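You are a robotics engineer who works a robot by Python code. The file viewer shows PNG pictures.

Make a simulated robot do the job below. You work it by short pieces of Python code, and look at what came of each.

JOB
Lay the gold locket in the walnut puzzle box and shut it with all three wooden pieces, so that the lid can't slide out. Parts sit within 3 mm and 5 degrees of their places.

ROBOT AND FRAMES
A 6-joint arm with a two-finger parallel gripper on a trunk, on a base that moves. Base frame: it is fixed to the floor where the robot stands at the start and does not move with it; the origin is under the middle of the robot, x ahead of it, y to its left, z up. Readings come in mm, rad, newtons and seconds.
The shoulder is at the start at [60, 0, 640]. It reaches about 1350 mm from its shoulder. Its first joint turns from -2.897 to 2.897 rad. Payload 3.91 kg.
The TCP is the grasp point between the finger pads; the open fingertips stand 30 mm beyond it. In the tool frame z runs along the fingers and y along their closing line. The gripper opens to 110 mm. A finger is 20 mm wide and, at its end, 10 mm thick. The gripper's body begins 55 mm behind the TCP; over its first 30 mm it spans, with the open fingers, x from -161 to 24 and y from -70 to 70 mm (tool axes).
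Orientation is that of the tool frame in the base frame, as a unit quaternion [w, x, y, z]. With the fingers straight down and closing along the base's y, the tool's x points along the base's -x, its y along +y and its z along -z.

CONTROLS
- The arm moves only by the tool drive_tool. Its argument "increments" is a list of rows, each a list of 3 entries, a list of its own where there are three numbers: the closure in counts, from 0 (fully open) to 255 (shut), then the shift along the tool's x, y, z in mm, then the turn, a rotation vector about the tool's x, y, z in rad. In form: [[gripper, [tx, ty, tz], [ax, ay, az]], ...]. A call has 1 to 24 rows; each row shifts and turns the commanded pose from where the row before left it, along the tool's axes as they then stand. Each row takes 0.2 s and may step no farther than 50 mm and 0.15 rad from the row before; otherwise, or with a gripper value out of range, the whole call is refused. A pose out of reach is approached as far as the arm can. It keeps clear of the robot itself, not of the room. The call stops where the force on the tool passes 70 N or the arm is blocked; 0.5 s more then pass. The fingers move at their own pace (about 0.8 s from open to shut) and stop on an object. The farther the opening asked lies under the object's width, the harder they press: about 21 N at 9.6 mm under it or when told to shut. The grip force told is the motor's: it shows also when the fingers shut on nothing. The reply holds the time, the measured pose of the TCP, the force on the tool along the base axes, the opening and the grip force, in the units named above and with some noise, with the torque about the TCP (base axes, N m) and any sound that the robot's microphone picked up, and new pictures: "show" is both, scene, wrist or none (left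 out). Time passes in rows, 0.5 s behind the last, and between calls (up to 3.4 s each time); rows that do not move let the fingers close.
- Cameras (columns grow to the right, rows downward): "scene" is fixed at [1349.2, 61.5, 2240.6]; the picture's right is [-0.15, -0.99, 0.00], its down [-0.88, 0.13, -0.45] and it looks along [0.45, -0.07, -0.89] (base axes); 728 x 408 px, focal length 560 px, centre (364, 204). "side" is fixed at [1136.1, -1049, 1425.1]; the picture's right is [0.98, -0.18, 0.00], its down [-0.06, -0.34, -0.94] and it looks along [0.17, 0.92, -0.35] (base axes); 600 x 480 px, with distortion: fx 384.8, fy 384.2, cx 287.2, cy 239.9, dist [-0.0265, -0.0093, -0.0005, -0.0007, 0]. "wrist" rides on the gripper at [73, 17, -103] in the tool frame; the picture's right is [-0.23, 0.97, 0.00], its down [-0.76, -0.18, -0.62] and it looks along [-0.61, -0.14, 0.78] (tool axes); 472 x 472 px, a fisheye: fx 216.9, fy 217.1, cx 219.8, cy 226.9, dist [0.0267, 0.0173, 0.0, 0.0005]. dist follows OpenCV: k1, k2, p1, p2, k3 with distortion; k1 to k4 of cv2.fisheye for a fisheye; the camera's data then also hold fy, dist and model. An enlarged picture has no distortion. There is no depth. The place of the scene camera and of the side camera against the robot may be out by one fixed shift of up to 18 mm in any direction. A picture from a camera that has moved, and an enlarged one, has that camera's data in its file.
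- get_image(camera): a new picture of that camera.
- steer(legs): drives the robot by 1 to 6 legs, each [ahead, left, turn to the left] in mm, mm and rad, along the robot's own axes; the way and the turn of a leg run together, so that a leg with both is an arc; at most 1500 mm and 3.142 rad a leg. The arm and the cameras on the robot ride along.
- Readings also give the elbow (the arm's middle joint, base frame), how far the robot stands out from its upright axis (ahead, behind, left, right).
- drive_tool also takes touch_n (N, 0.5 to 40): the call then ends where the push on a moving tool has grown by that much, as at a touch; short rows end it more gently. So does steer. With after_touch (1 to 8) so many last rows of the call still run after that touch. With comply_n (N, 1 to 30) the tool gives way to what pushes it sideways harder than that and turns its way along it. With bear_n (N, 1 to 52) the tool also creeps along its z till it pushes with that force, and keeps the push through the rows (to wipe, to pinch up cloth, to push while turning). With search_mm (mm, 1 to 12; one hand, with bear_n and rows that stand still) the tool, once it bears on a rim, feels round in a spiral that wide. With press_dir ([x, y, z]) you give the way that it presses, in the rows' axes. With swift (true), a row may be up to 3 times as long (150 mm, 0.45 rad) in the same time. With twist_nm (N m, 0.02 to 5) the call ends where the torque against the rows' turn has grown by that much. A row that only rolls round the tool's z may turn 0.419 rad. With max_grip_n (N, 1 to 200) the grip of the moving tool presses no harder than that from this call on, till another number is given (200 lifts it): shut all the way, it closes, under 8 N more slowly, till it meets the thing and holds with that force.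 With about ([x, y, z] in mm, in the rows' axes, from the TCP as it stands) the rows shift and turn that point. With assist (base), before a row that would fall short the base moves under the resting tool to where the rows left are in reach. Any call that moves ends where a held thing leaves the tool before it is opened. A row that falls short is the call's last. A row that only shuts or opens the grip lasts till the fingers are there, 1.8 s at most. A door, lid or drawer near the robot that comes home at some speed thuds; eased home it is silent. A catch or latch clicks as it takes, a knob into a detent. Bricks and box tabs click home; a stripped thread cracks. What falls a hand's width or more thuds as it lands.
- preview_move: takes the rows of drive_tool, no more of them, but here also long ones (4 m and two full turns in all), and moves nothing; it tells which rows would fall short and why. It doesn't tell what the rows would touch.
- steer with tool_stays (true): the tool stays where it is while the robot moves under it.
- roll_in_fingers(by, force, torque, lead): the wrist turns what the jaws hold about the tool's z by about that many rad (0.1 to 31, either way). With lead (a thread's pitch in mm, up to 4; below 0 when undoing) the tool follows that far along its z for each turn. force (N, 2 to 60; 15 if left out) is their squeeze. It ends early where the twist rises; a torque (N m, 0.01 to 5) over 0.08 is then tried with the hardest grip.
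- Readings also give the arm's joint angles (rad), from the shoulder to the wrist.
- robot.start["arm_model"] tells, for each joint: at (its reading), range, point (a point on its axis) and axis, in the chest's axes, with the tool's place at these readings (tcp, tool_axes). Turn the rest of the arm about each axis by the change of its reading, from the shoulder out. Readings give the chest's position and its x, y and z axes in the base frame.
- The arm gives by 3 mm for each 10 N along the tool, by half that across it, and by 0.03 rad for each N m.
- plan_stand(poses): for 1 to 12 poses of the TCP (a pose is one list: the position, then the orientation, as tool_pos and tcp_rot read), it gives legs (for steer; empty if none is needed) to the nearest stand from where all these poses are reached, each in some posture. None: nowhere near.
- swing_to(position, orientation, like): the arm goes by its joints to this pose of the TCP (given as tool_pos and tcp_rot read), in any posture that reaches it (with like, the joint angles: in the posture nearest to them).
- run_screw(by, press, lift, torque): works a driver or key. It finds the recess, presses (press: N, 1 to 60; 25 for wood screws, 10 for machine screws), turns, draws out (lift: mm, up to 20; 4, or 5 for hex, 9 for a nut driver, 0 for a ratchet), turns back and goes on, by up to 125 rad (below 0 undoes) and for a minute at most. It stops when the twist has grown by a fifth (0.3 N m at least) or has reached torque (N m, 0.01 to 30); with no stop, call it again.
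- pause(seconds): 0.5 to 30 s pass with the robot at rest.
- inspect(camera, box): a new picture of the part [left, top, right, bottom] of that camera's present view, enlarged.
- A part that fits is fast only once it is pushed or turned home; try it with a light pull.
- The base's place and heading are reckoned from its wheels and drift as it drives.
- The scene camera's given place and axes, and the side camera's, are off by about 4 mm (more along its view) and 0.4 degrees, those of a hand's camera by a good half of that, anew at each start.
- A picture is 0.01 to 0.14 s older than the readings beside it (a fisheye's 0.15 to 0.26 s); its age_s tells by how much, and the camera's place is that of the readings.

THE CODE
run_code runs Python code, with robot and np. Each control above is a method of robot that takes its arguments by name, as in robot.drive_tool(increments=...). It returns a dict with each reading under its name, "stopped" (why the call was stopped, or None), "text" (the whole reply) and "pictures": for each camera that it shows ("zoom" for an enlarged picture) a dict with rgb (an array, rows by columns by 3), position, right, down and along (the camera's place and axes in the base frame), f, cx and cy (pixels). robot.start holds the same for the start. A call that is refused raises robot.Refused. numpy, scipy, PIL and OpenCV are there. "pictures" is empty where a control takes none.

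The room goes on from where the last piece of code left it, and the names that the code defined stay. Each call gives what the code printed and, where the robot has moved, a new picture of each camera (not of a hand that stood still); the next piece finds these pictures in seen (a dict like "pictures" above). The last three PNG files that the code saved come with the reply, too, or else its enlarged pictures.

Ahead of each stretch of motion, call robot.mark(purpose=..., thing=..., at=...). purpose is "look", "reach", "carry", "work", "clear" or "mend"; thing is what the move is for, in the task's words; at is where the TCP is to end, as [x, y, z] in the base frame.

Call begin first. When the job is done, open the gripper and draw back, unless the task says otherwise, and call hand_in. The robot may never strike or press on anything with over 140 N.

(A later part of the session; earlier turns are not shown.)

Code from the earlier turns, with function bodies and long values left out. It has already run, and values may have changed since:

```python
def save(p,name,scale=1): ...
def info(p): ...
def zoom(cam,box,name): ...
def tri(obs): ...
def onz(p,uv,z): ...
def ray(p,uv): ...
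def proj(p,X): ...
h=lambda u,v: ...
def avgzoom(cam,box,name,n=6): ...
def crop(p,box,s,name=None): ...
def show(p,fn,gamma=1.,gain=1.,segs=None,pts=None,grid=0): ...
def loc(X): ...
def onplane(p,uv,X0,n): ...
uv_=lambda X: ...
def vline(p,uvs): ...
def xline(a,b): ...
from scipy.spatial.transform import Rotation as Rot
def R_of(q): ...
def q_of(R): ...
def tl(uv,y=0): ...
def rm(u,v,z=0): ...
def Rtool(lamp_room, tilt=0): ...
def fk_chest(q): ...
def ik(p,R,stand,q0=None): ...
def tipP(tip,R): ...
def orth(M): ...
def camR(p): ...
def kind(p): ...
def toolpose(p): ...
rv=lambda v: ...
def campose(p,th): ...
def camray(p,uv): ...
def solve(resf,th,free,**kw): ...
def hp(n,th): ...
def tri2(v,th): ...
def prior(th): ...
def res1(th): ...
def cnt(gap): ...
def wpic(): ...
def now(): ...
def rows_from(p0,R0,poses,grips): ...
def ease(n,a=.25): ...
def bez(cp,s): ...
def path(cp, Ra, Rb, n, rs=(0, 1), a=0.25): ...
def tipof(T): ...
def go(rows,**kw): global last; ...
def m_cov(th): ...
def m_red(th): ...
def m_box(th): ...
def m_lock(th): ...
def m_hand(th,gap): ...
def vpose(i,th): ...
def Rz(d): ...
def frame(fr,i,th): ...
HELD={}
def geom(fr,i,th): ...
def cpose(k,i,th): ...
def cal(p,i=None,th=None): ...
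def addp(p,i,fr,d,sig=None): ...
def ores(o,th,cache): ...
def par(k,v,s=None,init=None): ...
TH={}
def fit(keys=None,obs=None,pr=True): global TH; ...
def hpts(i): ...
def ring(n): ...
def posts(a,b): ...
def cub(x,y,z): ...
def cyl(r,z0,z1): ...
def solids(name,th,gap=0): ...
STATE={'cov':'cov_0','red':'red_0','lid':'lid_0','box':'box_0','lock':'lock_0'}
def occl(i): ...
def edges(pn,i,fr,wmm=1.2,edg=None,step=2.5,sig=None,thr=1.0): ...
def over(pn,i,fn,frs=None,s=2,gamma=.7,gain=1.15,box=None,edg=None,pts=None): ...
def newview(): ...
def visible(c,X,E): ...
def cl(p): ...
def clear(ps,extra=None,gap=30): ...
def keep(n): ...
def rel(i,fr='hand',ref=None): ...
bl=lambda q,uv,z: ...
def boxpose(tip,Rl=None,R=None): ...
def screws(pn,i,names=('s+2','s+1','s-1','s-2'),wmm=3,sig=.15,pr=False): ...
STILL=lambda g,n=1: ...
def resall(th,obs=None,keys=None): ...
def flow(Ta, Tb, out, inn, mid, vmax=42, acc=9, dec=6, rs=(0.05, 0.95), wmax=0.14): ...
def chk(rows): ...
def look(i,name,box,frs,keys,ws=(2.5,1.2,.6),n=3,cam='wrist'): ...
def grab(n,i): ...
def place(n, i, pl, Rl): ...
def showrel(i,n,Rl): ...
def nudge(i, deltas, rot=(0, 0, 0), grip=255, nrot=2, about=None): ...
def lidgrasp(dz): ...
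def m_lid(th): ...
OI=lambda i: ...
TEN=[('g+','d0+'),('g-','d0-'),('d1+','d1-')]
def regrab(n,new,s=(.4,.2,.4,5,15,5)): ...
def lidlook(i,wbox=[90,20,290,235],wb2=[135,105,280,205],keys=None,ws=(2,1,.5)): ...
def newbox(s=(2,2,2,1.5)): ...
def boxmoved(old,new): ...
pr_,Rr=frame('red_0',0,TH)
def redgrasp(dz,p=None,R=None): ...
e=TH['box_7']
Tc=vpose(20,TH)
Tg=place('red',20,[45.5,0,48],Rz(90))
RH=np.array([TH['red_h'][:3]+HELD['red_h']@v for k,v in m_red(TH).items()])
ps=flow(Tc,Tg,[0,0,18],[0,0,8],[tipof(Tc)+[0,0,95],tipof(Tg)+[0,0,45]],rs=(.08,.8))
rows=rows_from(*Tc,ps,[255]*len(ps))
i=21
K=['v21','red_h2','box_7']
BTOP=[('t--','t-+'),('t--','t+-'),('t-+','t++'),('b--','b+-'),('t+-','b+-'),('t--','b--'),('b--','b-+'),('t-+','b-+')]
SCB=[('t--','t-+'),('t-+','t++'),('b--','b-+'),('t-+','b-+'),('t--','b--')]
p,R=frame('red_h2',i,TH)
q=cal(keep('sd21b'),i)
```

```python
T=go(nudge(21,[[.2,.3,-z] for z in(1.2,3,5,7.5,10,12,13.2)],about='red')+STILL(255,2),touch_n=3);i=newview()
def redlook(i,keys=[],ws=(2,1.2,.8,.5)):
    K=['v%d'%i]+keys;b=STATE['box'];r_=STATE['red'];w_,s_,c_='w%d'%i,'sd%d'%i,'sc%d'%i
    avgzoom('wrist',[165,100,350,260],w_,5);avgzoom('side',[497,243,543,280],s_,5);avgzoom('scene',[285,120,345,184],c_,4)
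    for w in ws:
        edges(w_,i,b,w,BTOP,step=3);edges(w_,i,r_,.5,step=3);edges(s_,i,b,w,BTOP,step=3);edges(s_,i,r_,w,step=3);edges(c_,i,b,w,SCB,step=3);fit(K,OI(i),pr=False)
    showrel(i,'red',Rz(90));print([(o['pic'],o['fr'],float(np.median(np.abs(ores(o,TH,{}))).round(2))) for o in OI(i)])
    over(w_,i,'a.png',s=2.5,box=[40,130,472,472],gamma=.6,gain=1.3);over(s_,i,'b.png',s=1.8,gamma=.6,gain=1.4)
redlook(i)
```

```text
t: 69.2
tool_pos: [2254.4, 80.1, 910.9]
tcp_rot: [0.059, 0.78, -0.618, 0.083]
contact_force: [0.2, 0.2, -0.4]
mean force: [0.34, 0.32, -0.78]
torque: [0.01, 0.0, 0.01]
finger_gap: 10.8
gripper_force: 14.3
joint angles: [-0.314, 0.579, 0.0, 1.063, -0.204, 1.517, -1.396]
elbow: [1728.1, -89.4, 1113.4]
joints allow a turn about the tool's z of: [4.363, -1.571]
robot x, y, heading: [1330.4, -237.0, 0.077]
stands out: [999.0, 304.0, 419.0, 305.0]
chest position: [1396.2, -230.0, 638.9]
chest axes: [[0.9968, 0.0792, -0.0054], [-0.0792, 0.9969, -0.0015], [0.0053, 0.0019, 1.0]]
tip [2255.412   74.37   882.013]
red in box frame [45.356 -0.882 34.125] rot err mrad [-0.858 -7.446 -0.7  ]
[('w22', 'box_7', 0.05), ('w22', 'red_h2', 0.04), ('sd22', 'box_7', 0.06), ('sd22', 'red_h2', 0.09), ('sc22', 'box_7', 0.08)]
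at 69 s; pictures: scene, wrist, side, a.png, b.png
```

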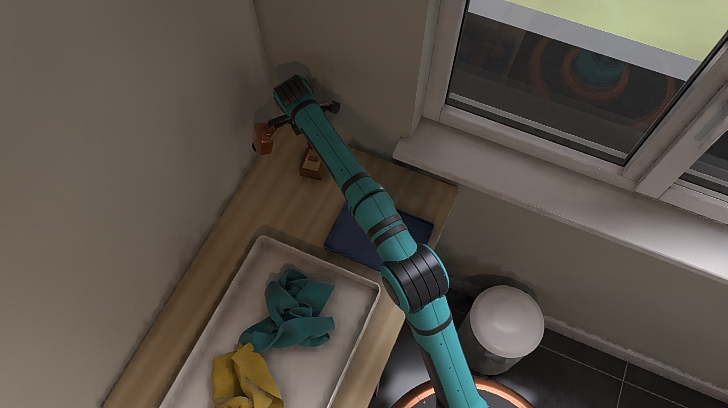

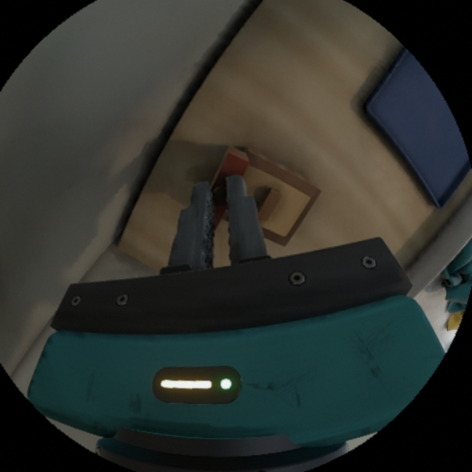

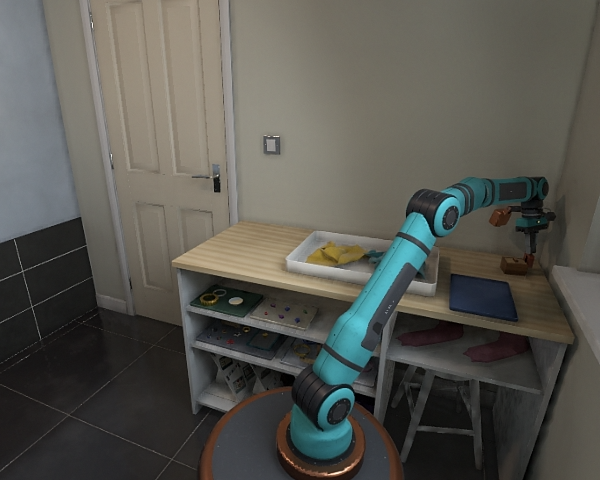

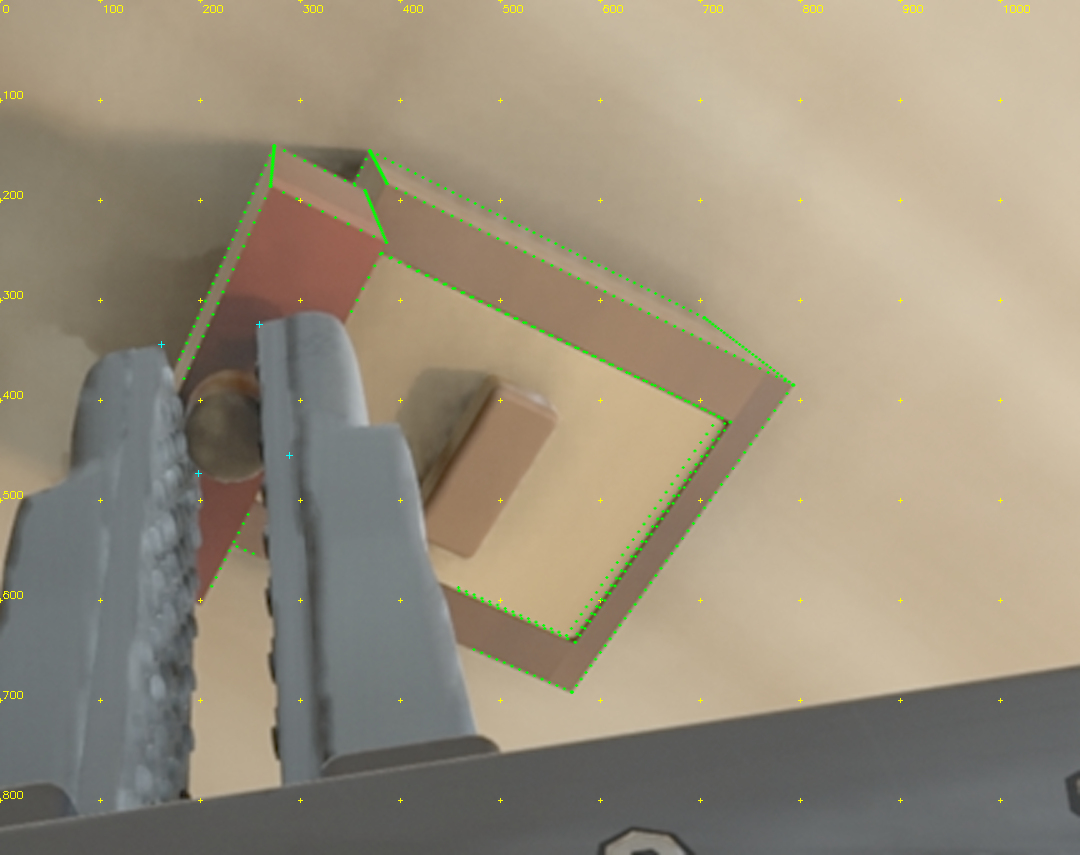

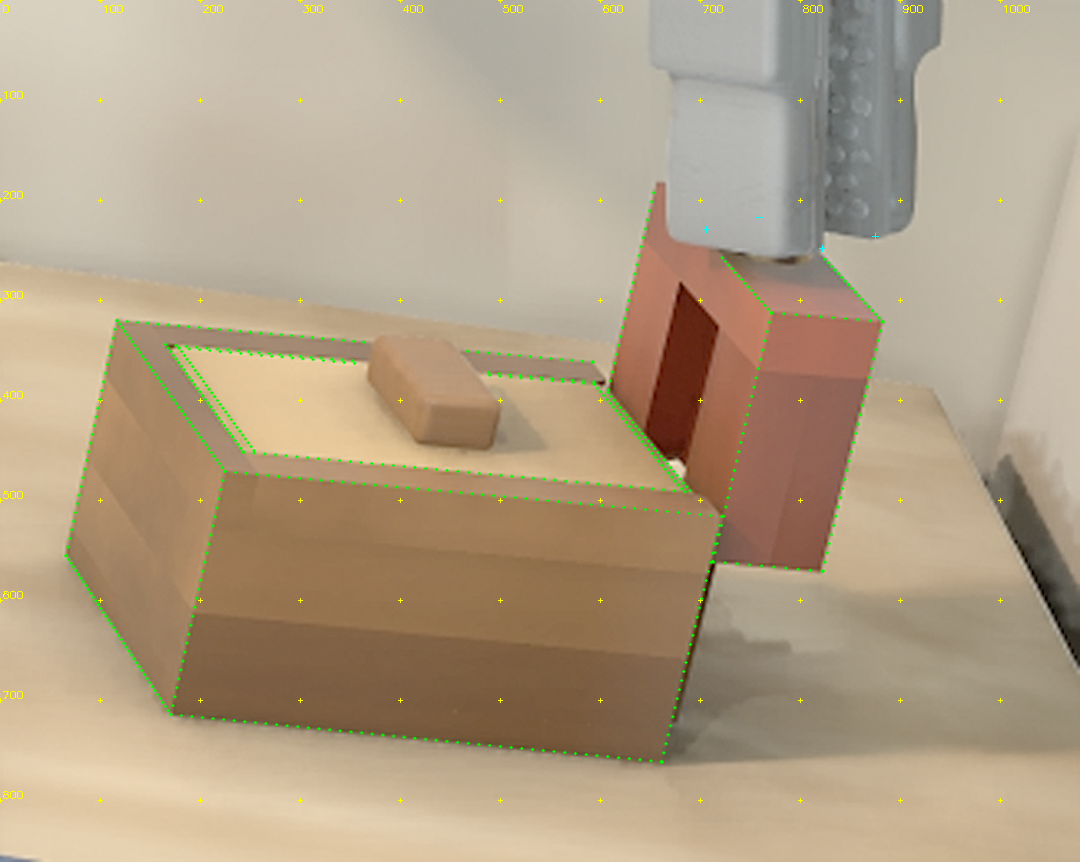

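```python
robot.mark(purpose='work',thing='red end piece (wooden piece)',at=[float(x) for x in place('red',22,[44.2,0,0],Rz(90))[0]])
T=go(nudge(22,[[-.7,.6,-z] for z in(.4,1.2,2.3,3.6,5.2,7.2,9.7,12.7,15.9,19.1,22.3,25.3,27.8,29.8,31.4,32.7,33.7,34.4,35)],(0,2,0),about='red')+STILL(255,2),touch_n=4);i=newview()
old,new=newbox();redlook(i,[new]);boxmoved(old,new)
```

```text
t: 73.6
tool_pos: [2253.5, 81.5, 877.1]
tcp_rot: [0.059, 0.78, -0.618, 0.083]
contact_force: [0.1, 0.6, -0.7]
mean force: [0.1, 0.14, 0.17]
torque: [0.02, -0.02, 0.02]
finger_gap: 10.7
gripper_force: 14.0
joint angles: [-0.314, 0.581, 0.0, 1.121, -0.206, 1.457, -1.382]
elbow: [1732.0, -90.8, 1109.1]
joints allow a turn about the tool's z of: [4.363, -1.571]
robot x, y, heading: [1330.4, -237.0, 0.077]
stands out: [999.0, 304.0, 420.0, 305.0]
chest position: [1396.2, -230.0, 638.9]
chest axes: [[0.9968, 0.0792, -0.0055], [-0.0792, 0.9969, -0.0015], [0.0053, 0.0019, 1.0]]
tip [2255.908   74.642  846.842]
red in box frame [44.922 -0.171 -0.607] rot err mrad [-0.789 -8.608 -3.77 ]
[('w23', 'box_8', 0.03), ('w23', 'red_h2', 0.2), ('sd23', 'box_8', 0.07), ('sd23', 'red_h2', 0.15), ('sc23', 'box_8', 0.06)]
box moved [0.149 0.17  0.009] 0.19590209686439053
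at 74 s; pictures: scene, wrist, side, a.png, b.png
```

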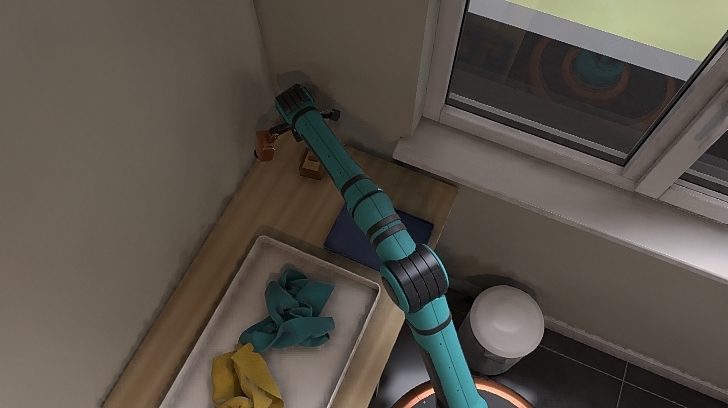

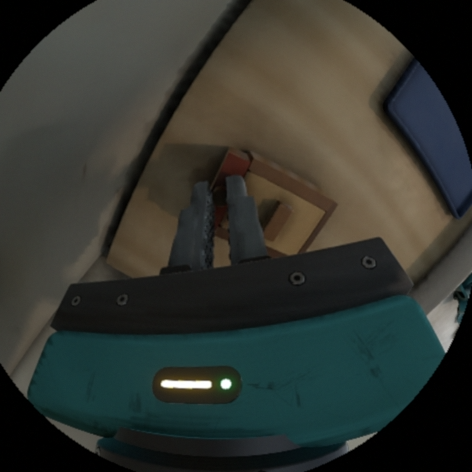

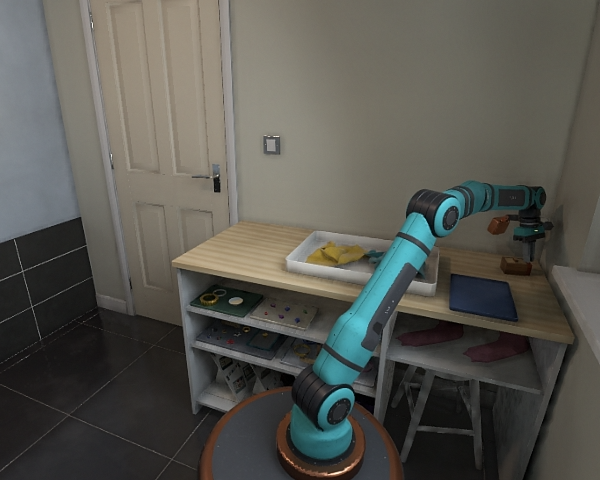

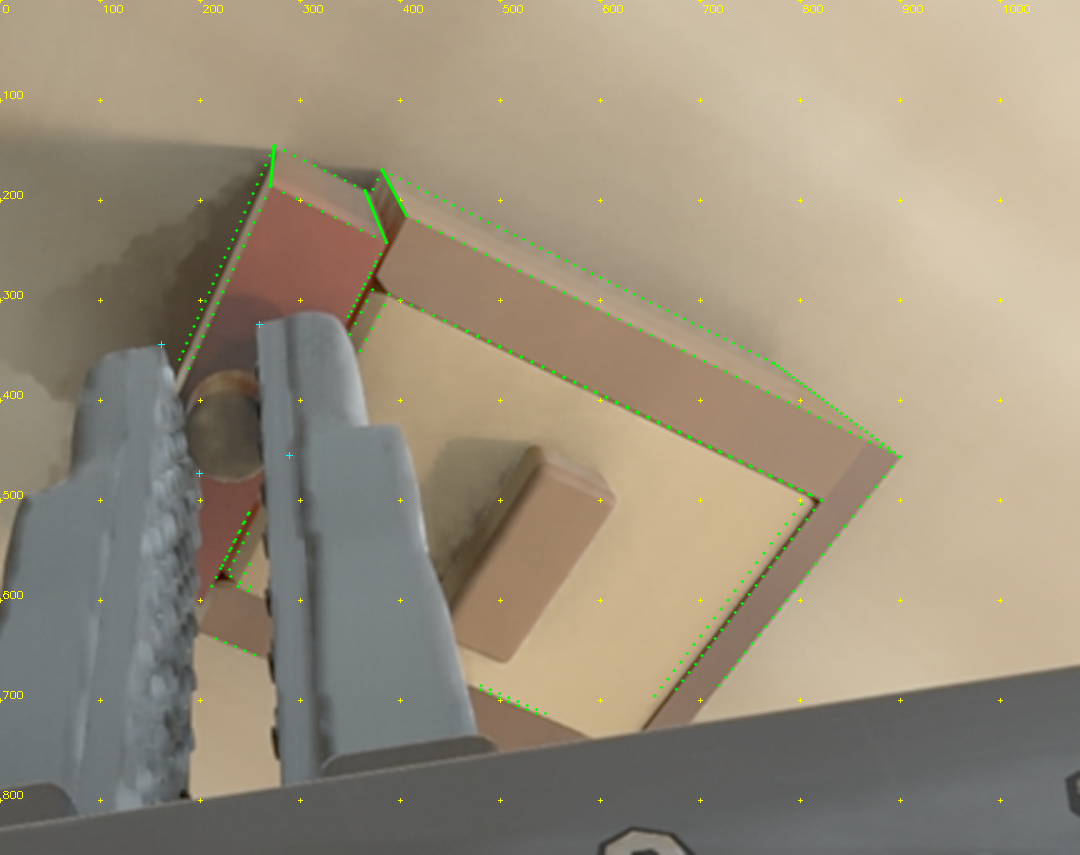

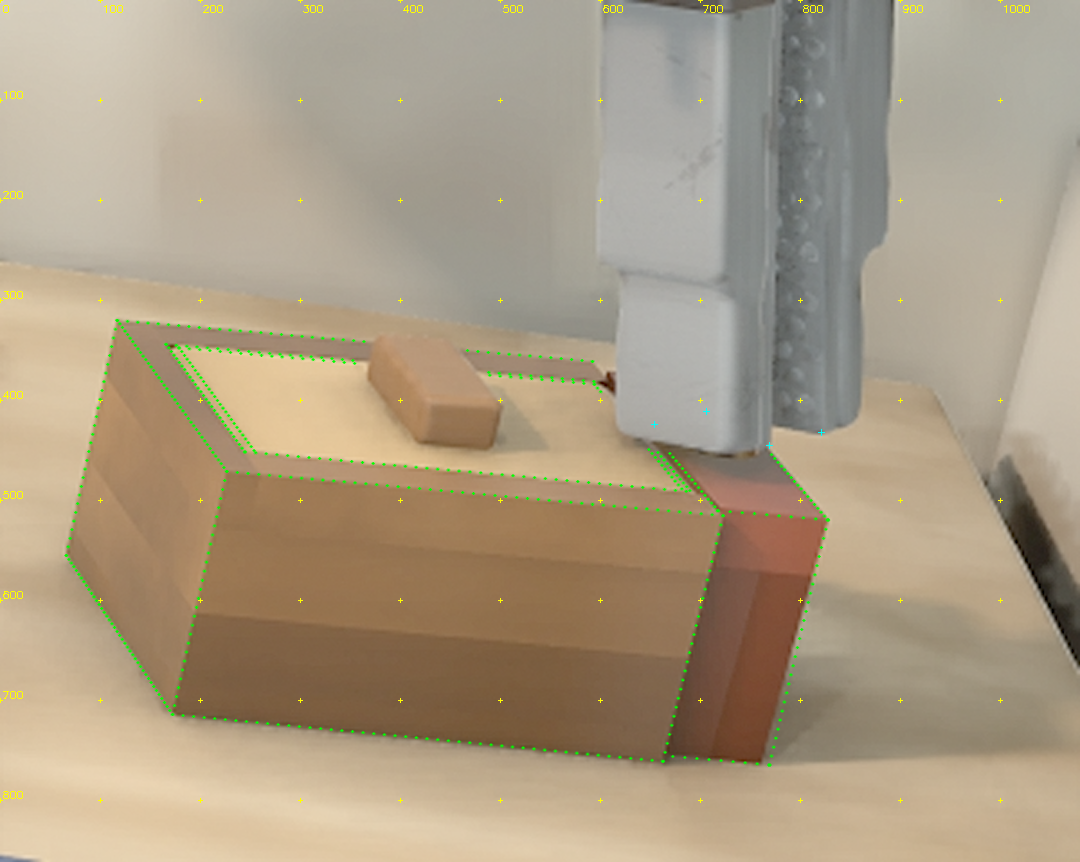

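```python
T=go(nudge(23,[[0,0,-z] for z in(.5,1,1.5,2)],about='red')+STILL(255,1),touch_n=4);i=newview()
regrab('red','red_h3',(.8,.4,.8,20,20,15));redlook(i,['red_h3'],ws=(2,1.2,.8,.6,.5))
```

```text
t: 74.8
tool_pos: [2253.2, 81.6, 877.0]
tcp_rot: [0.058, 0.78, -0.617, 0.084]
contact_force: [0.9, -0.1, 3.2]
torque: [0.0, 0.0, -0.01]
finger_gap: 10.7
gripper_force: 14.4
joint angles: [-0.316, 0.581, 0.0, 1.122, -0.206, 1.456, -1.381]
elbow: [1732.0, -90.8, 1109.1]
joints allow a turn about the tool's z of: [4.363, -1.571]
robot x, y, heading: [1330.4, -237.0, 0.077]
stands out: [999.0, 304.0, 420.0, 305.0]
chest position: [1396.1, -230.1, 639.0]
chest axes: [[0.9968, 0.0792, -0.0052], [-0.0792, 0.9969, -0.0014], [0.0051, 0.0018, 1.0]]
tip [2255.709   74.759  846.726]
red in box frame [43.776 -0.285 -0.206] rot err mrad [0.938 7.892 2.264]
[('w24', 'box_8', 0.03), ('w24', 'red_h3', 0.06), ('sd24', 'box_8', 0.07), ('sd24', 'red_h3', 0.1), ('sc24', 'box_8', 0.05)]
at 75 s; pictures: scene, wrist, side, a.png, b.png
```

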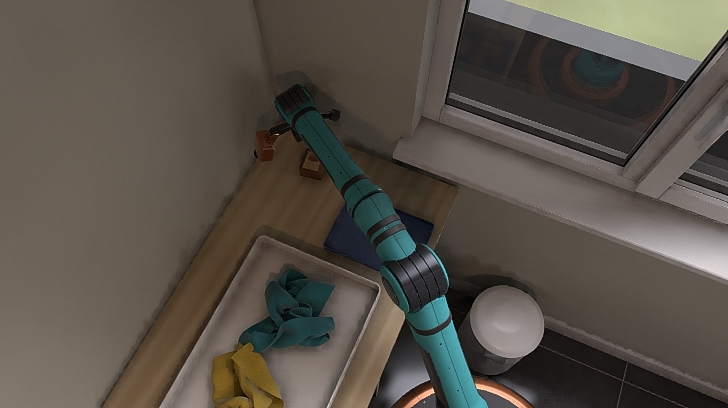

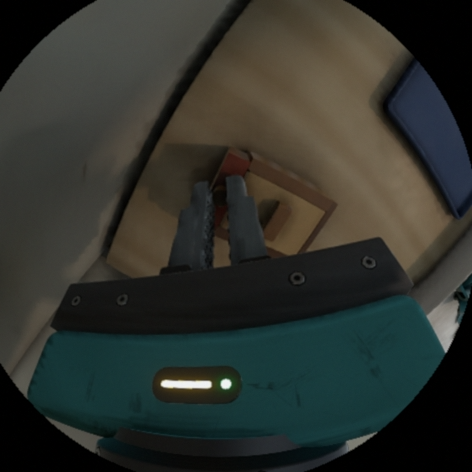

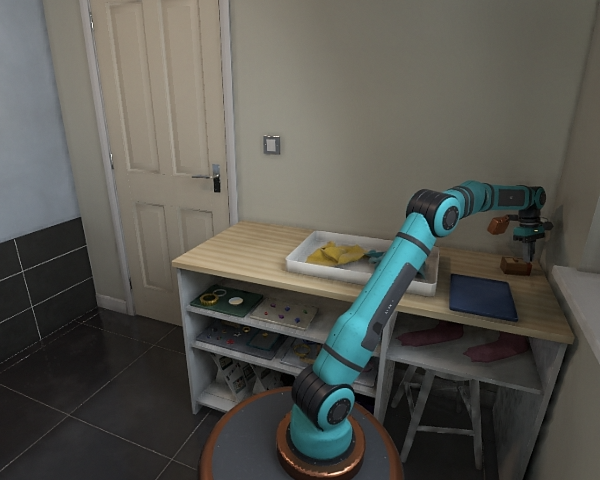

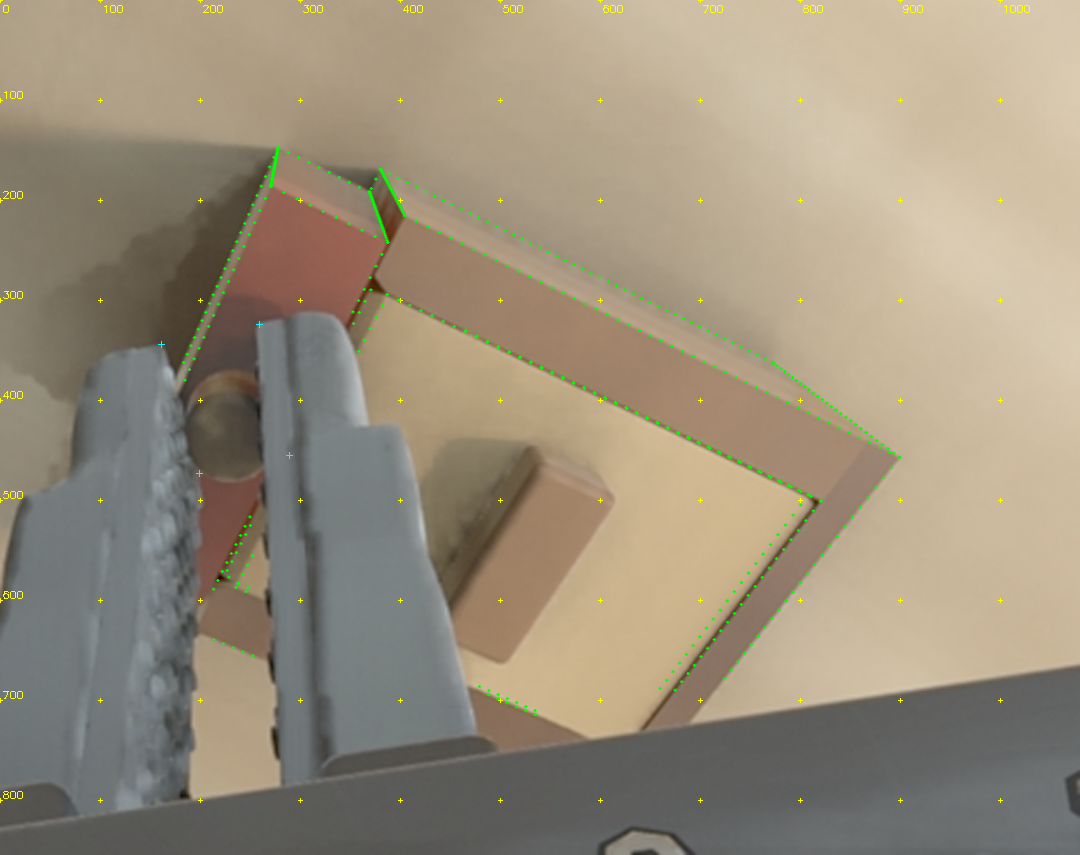

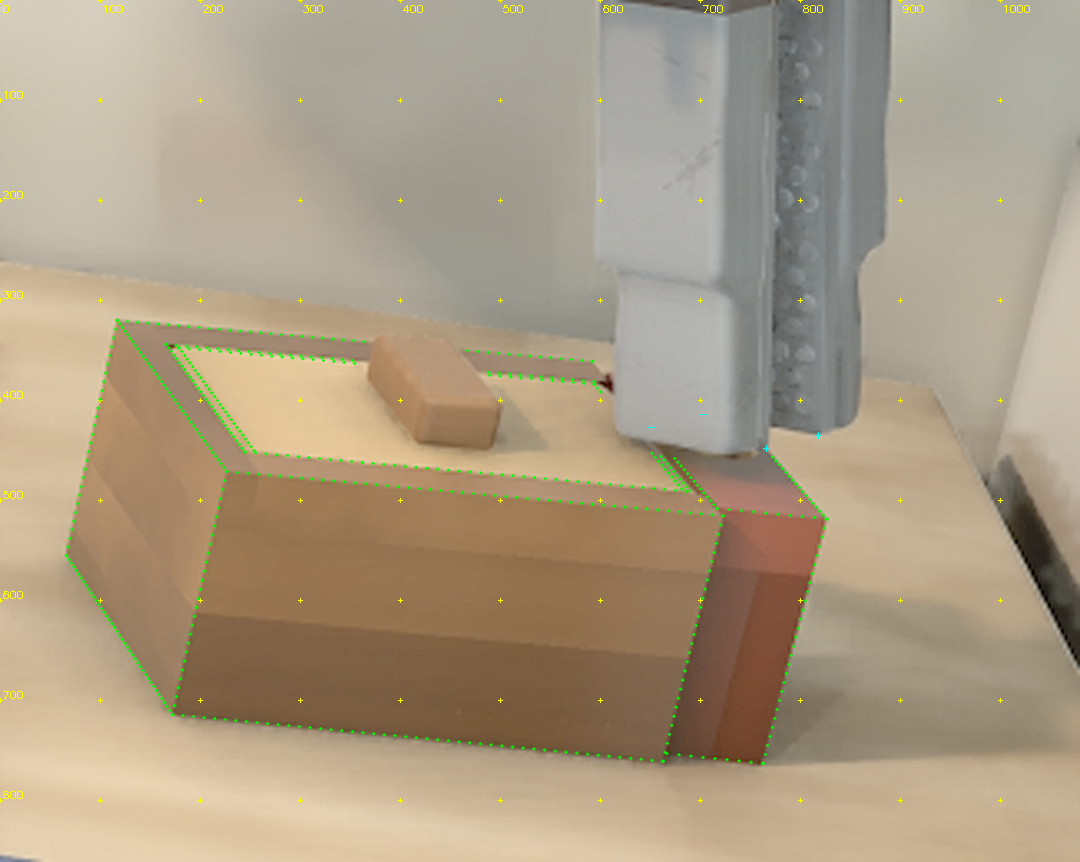

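```python
Tc=vpose(24,TH);tg=rm(1690,1040,990);Tg=(tipP(tg,Tc[1]),Tc[1])
ps=flow(Tc,Tg,[0,0,18],[0,0,0],[tipof(Tc)+[0,0,110]]);clear(ps,gap=24)
rows=rows_from(*Tc,ps,[cnt(24)]*6+[0]*(len(ps)-6));chk(rows)
robot.mark(purpose='clear',thing='red end piece (wooden piece)',at=[float(x) for x in Tg[0]])
last=robot.drive_tool(increments=STILL(cnt(24)));print(last['finger_gap'],last['contact_force'])
assert last['finger_gap']>18
T=go(rows);i=newview()
old,new=newbox();e=TH[new]
par('lid_2',np.r_[e[:3]+Rz(e[3])@[2.4,0,33],e[3]],[1,1,.5,1]);STATE['lid']='lid_2'
par('red_1',np.r_[e[:3]+Rz(e[3])@[44,0,0],e[3]+90],[1.5,1.5,1.5,2]);STATE['red']='red_1'
avgzoom('scene',[293,138,337,184],'scF',5);avgzoom('side',[495,248,540,284],'sdF',5)
for w in(1.2,.7):
    for pn in('scF','sdF'): edges(pn,i,new,w,BTOP,step=3);edges(pn,i,'red_1',w,step=3)
    fit([new,'red_1'],OI(i),pr=False)
showrel(i,'red',Rz(90));boxmoved('box_0',new)
show(crop('scF',[190,10,540,400],2.5),'a.png',.6,1.4);show(crop('sdF',[30,60,570,420],2),'b.png',.6,1.4)
```

```text
lamp window wall 138 back wall 31 sill 285 counter 117 red 191 whitetray 183 box 88
cam window wall 34 back wall 204 sill 170 counter 187 red 254 whitetray 314 box 146
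body window wall 32 back wall 99 sill 176 counter 128 red 187 whitetray 223 box 84
wrist window wall 51 back wall 83 sill 232 counter 234 red 256 whitetray 281 box 192
fing window wall 57 back wall 145 sill 130 counter 49 red 128 whitetray 180 box 5
15 rows [ 5. 13. 21. 28. 37. 40. 40. 40. 36. 31. 25. 20. 15.  9.  4.] 0.0
24.4 [1.4, -0.4, 1.7]
t: 79.0
tool_pos: [1983.1, -43.8, 1019.5]
tcp_rot: [0.058, 0.78, -0.617, 0.082]
contact_force: [-0.3, -0.4, 0.0]
torque: [0.0, 0.0, -0.01]
finger_gap: 110.0
gripper_force: 0.0
joint angles: [-0.295, 0.037, 0.0, 1.634, -0.201, 1.489, -1.412]
elbow: [1455.8, -207.7, 1231.2]
joints allow a turn about the tool's z of: [4.363, -1.571]
robot x, y, heading: [1330.4, -237.0, 0.077]
stands out: [733.0, 305.0, 317.0, 305.0]
chest position: [1395.5, -230.6, 639.5]
chest axes: [[0.9969, 0.0792, -0.0031], [-0.0792, 0.9969, -0.0007], [0.0031, 0.0009, 1.0]]
tip [1984.995  -48.956  989.852]
red in box frame [43.509 -0.163 -0.073] rot err mrad [ 0.    -0.    14.442]
box moved [-0.224 -0.113  0.132] -1.2199865135005545
at 79 s; pictures: scene, wrist, side, a.png, b.png
```

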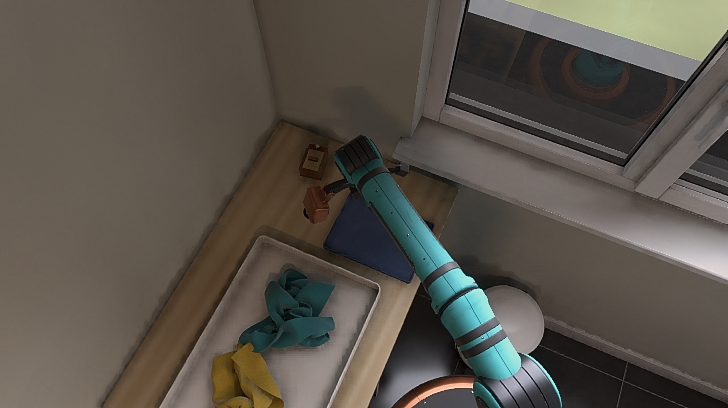

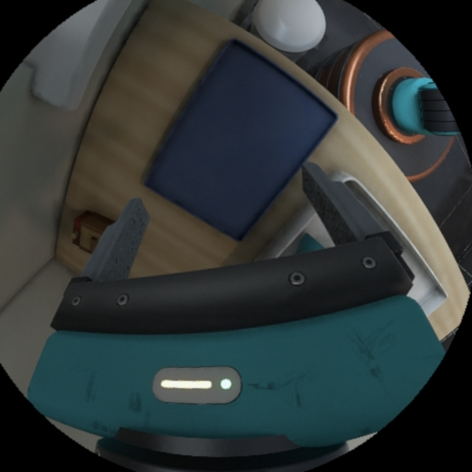

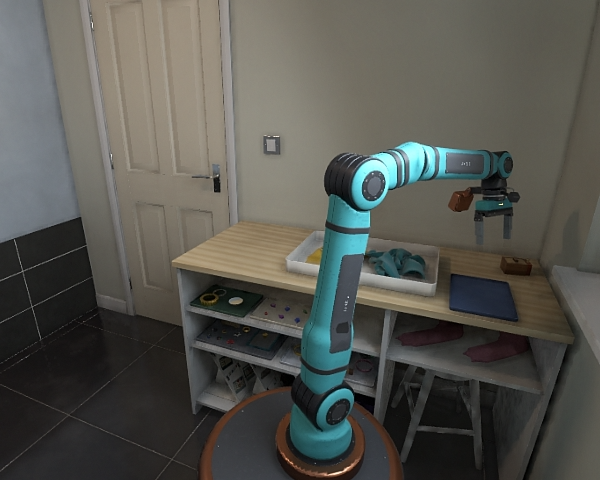

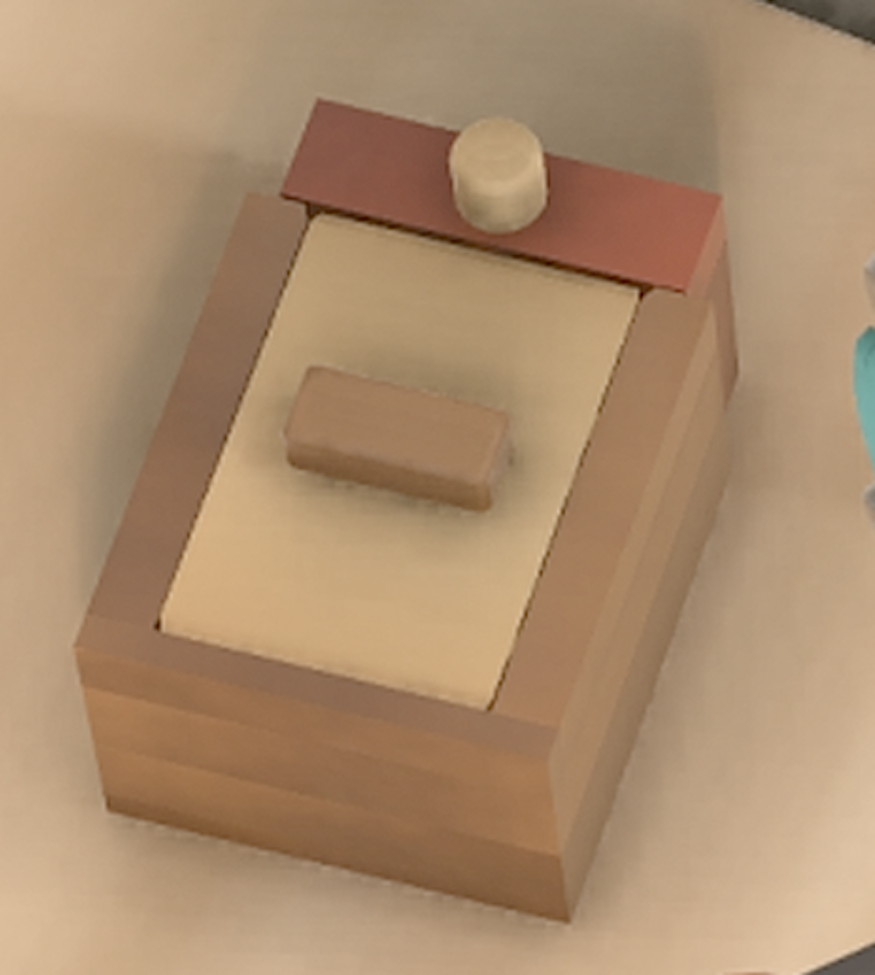

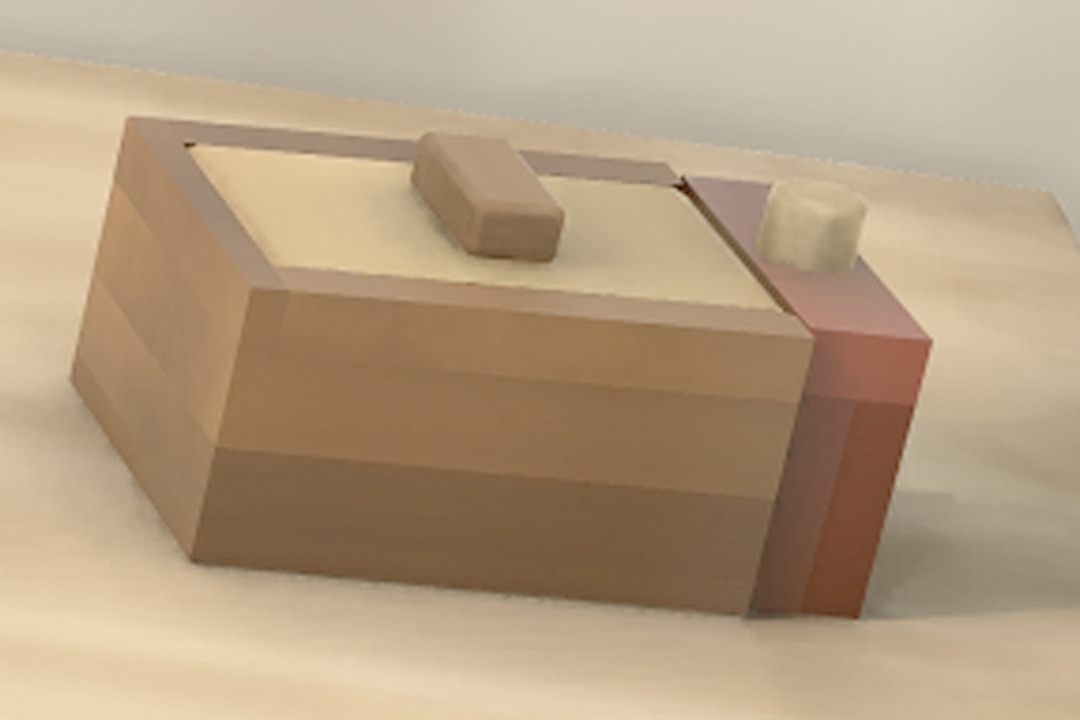

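Request:
hand_in()

```text
Handed in.
```

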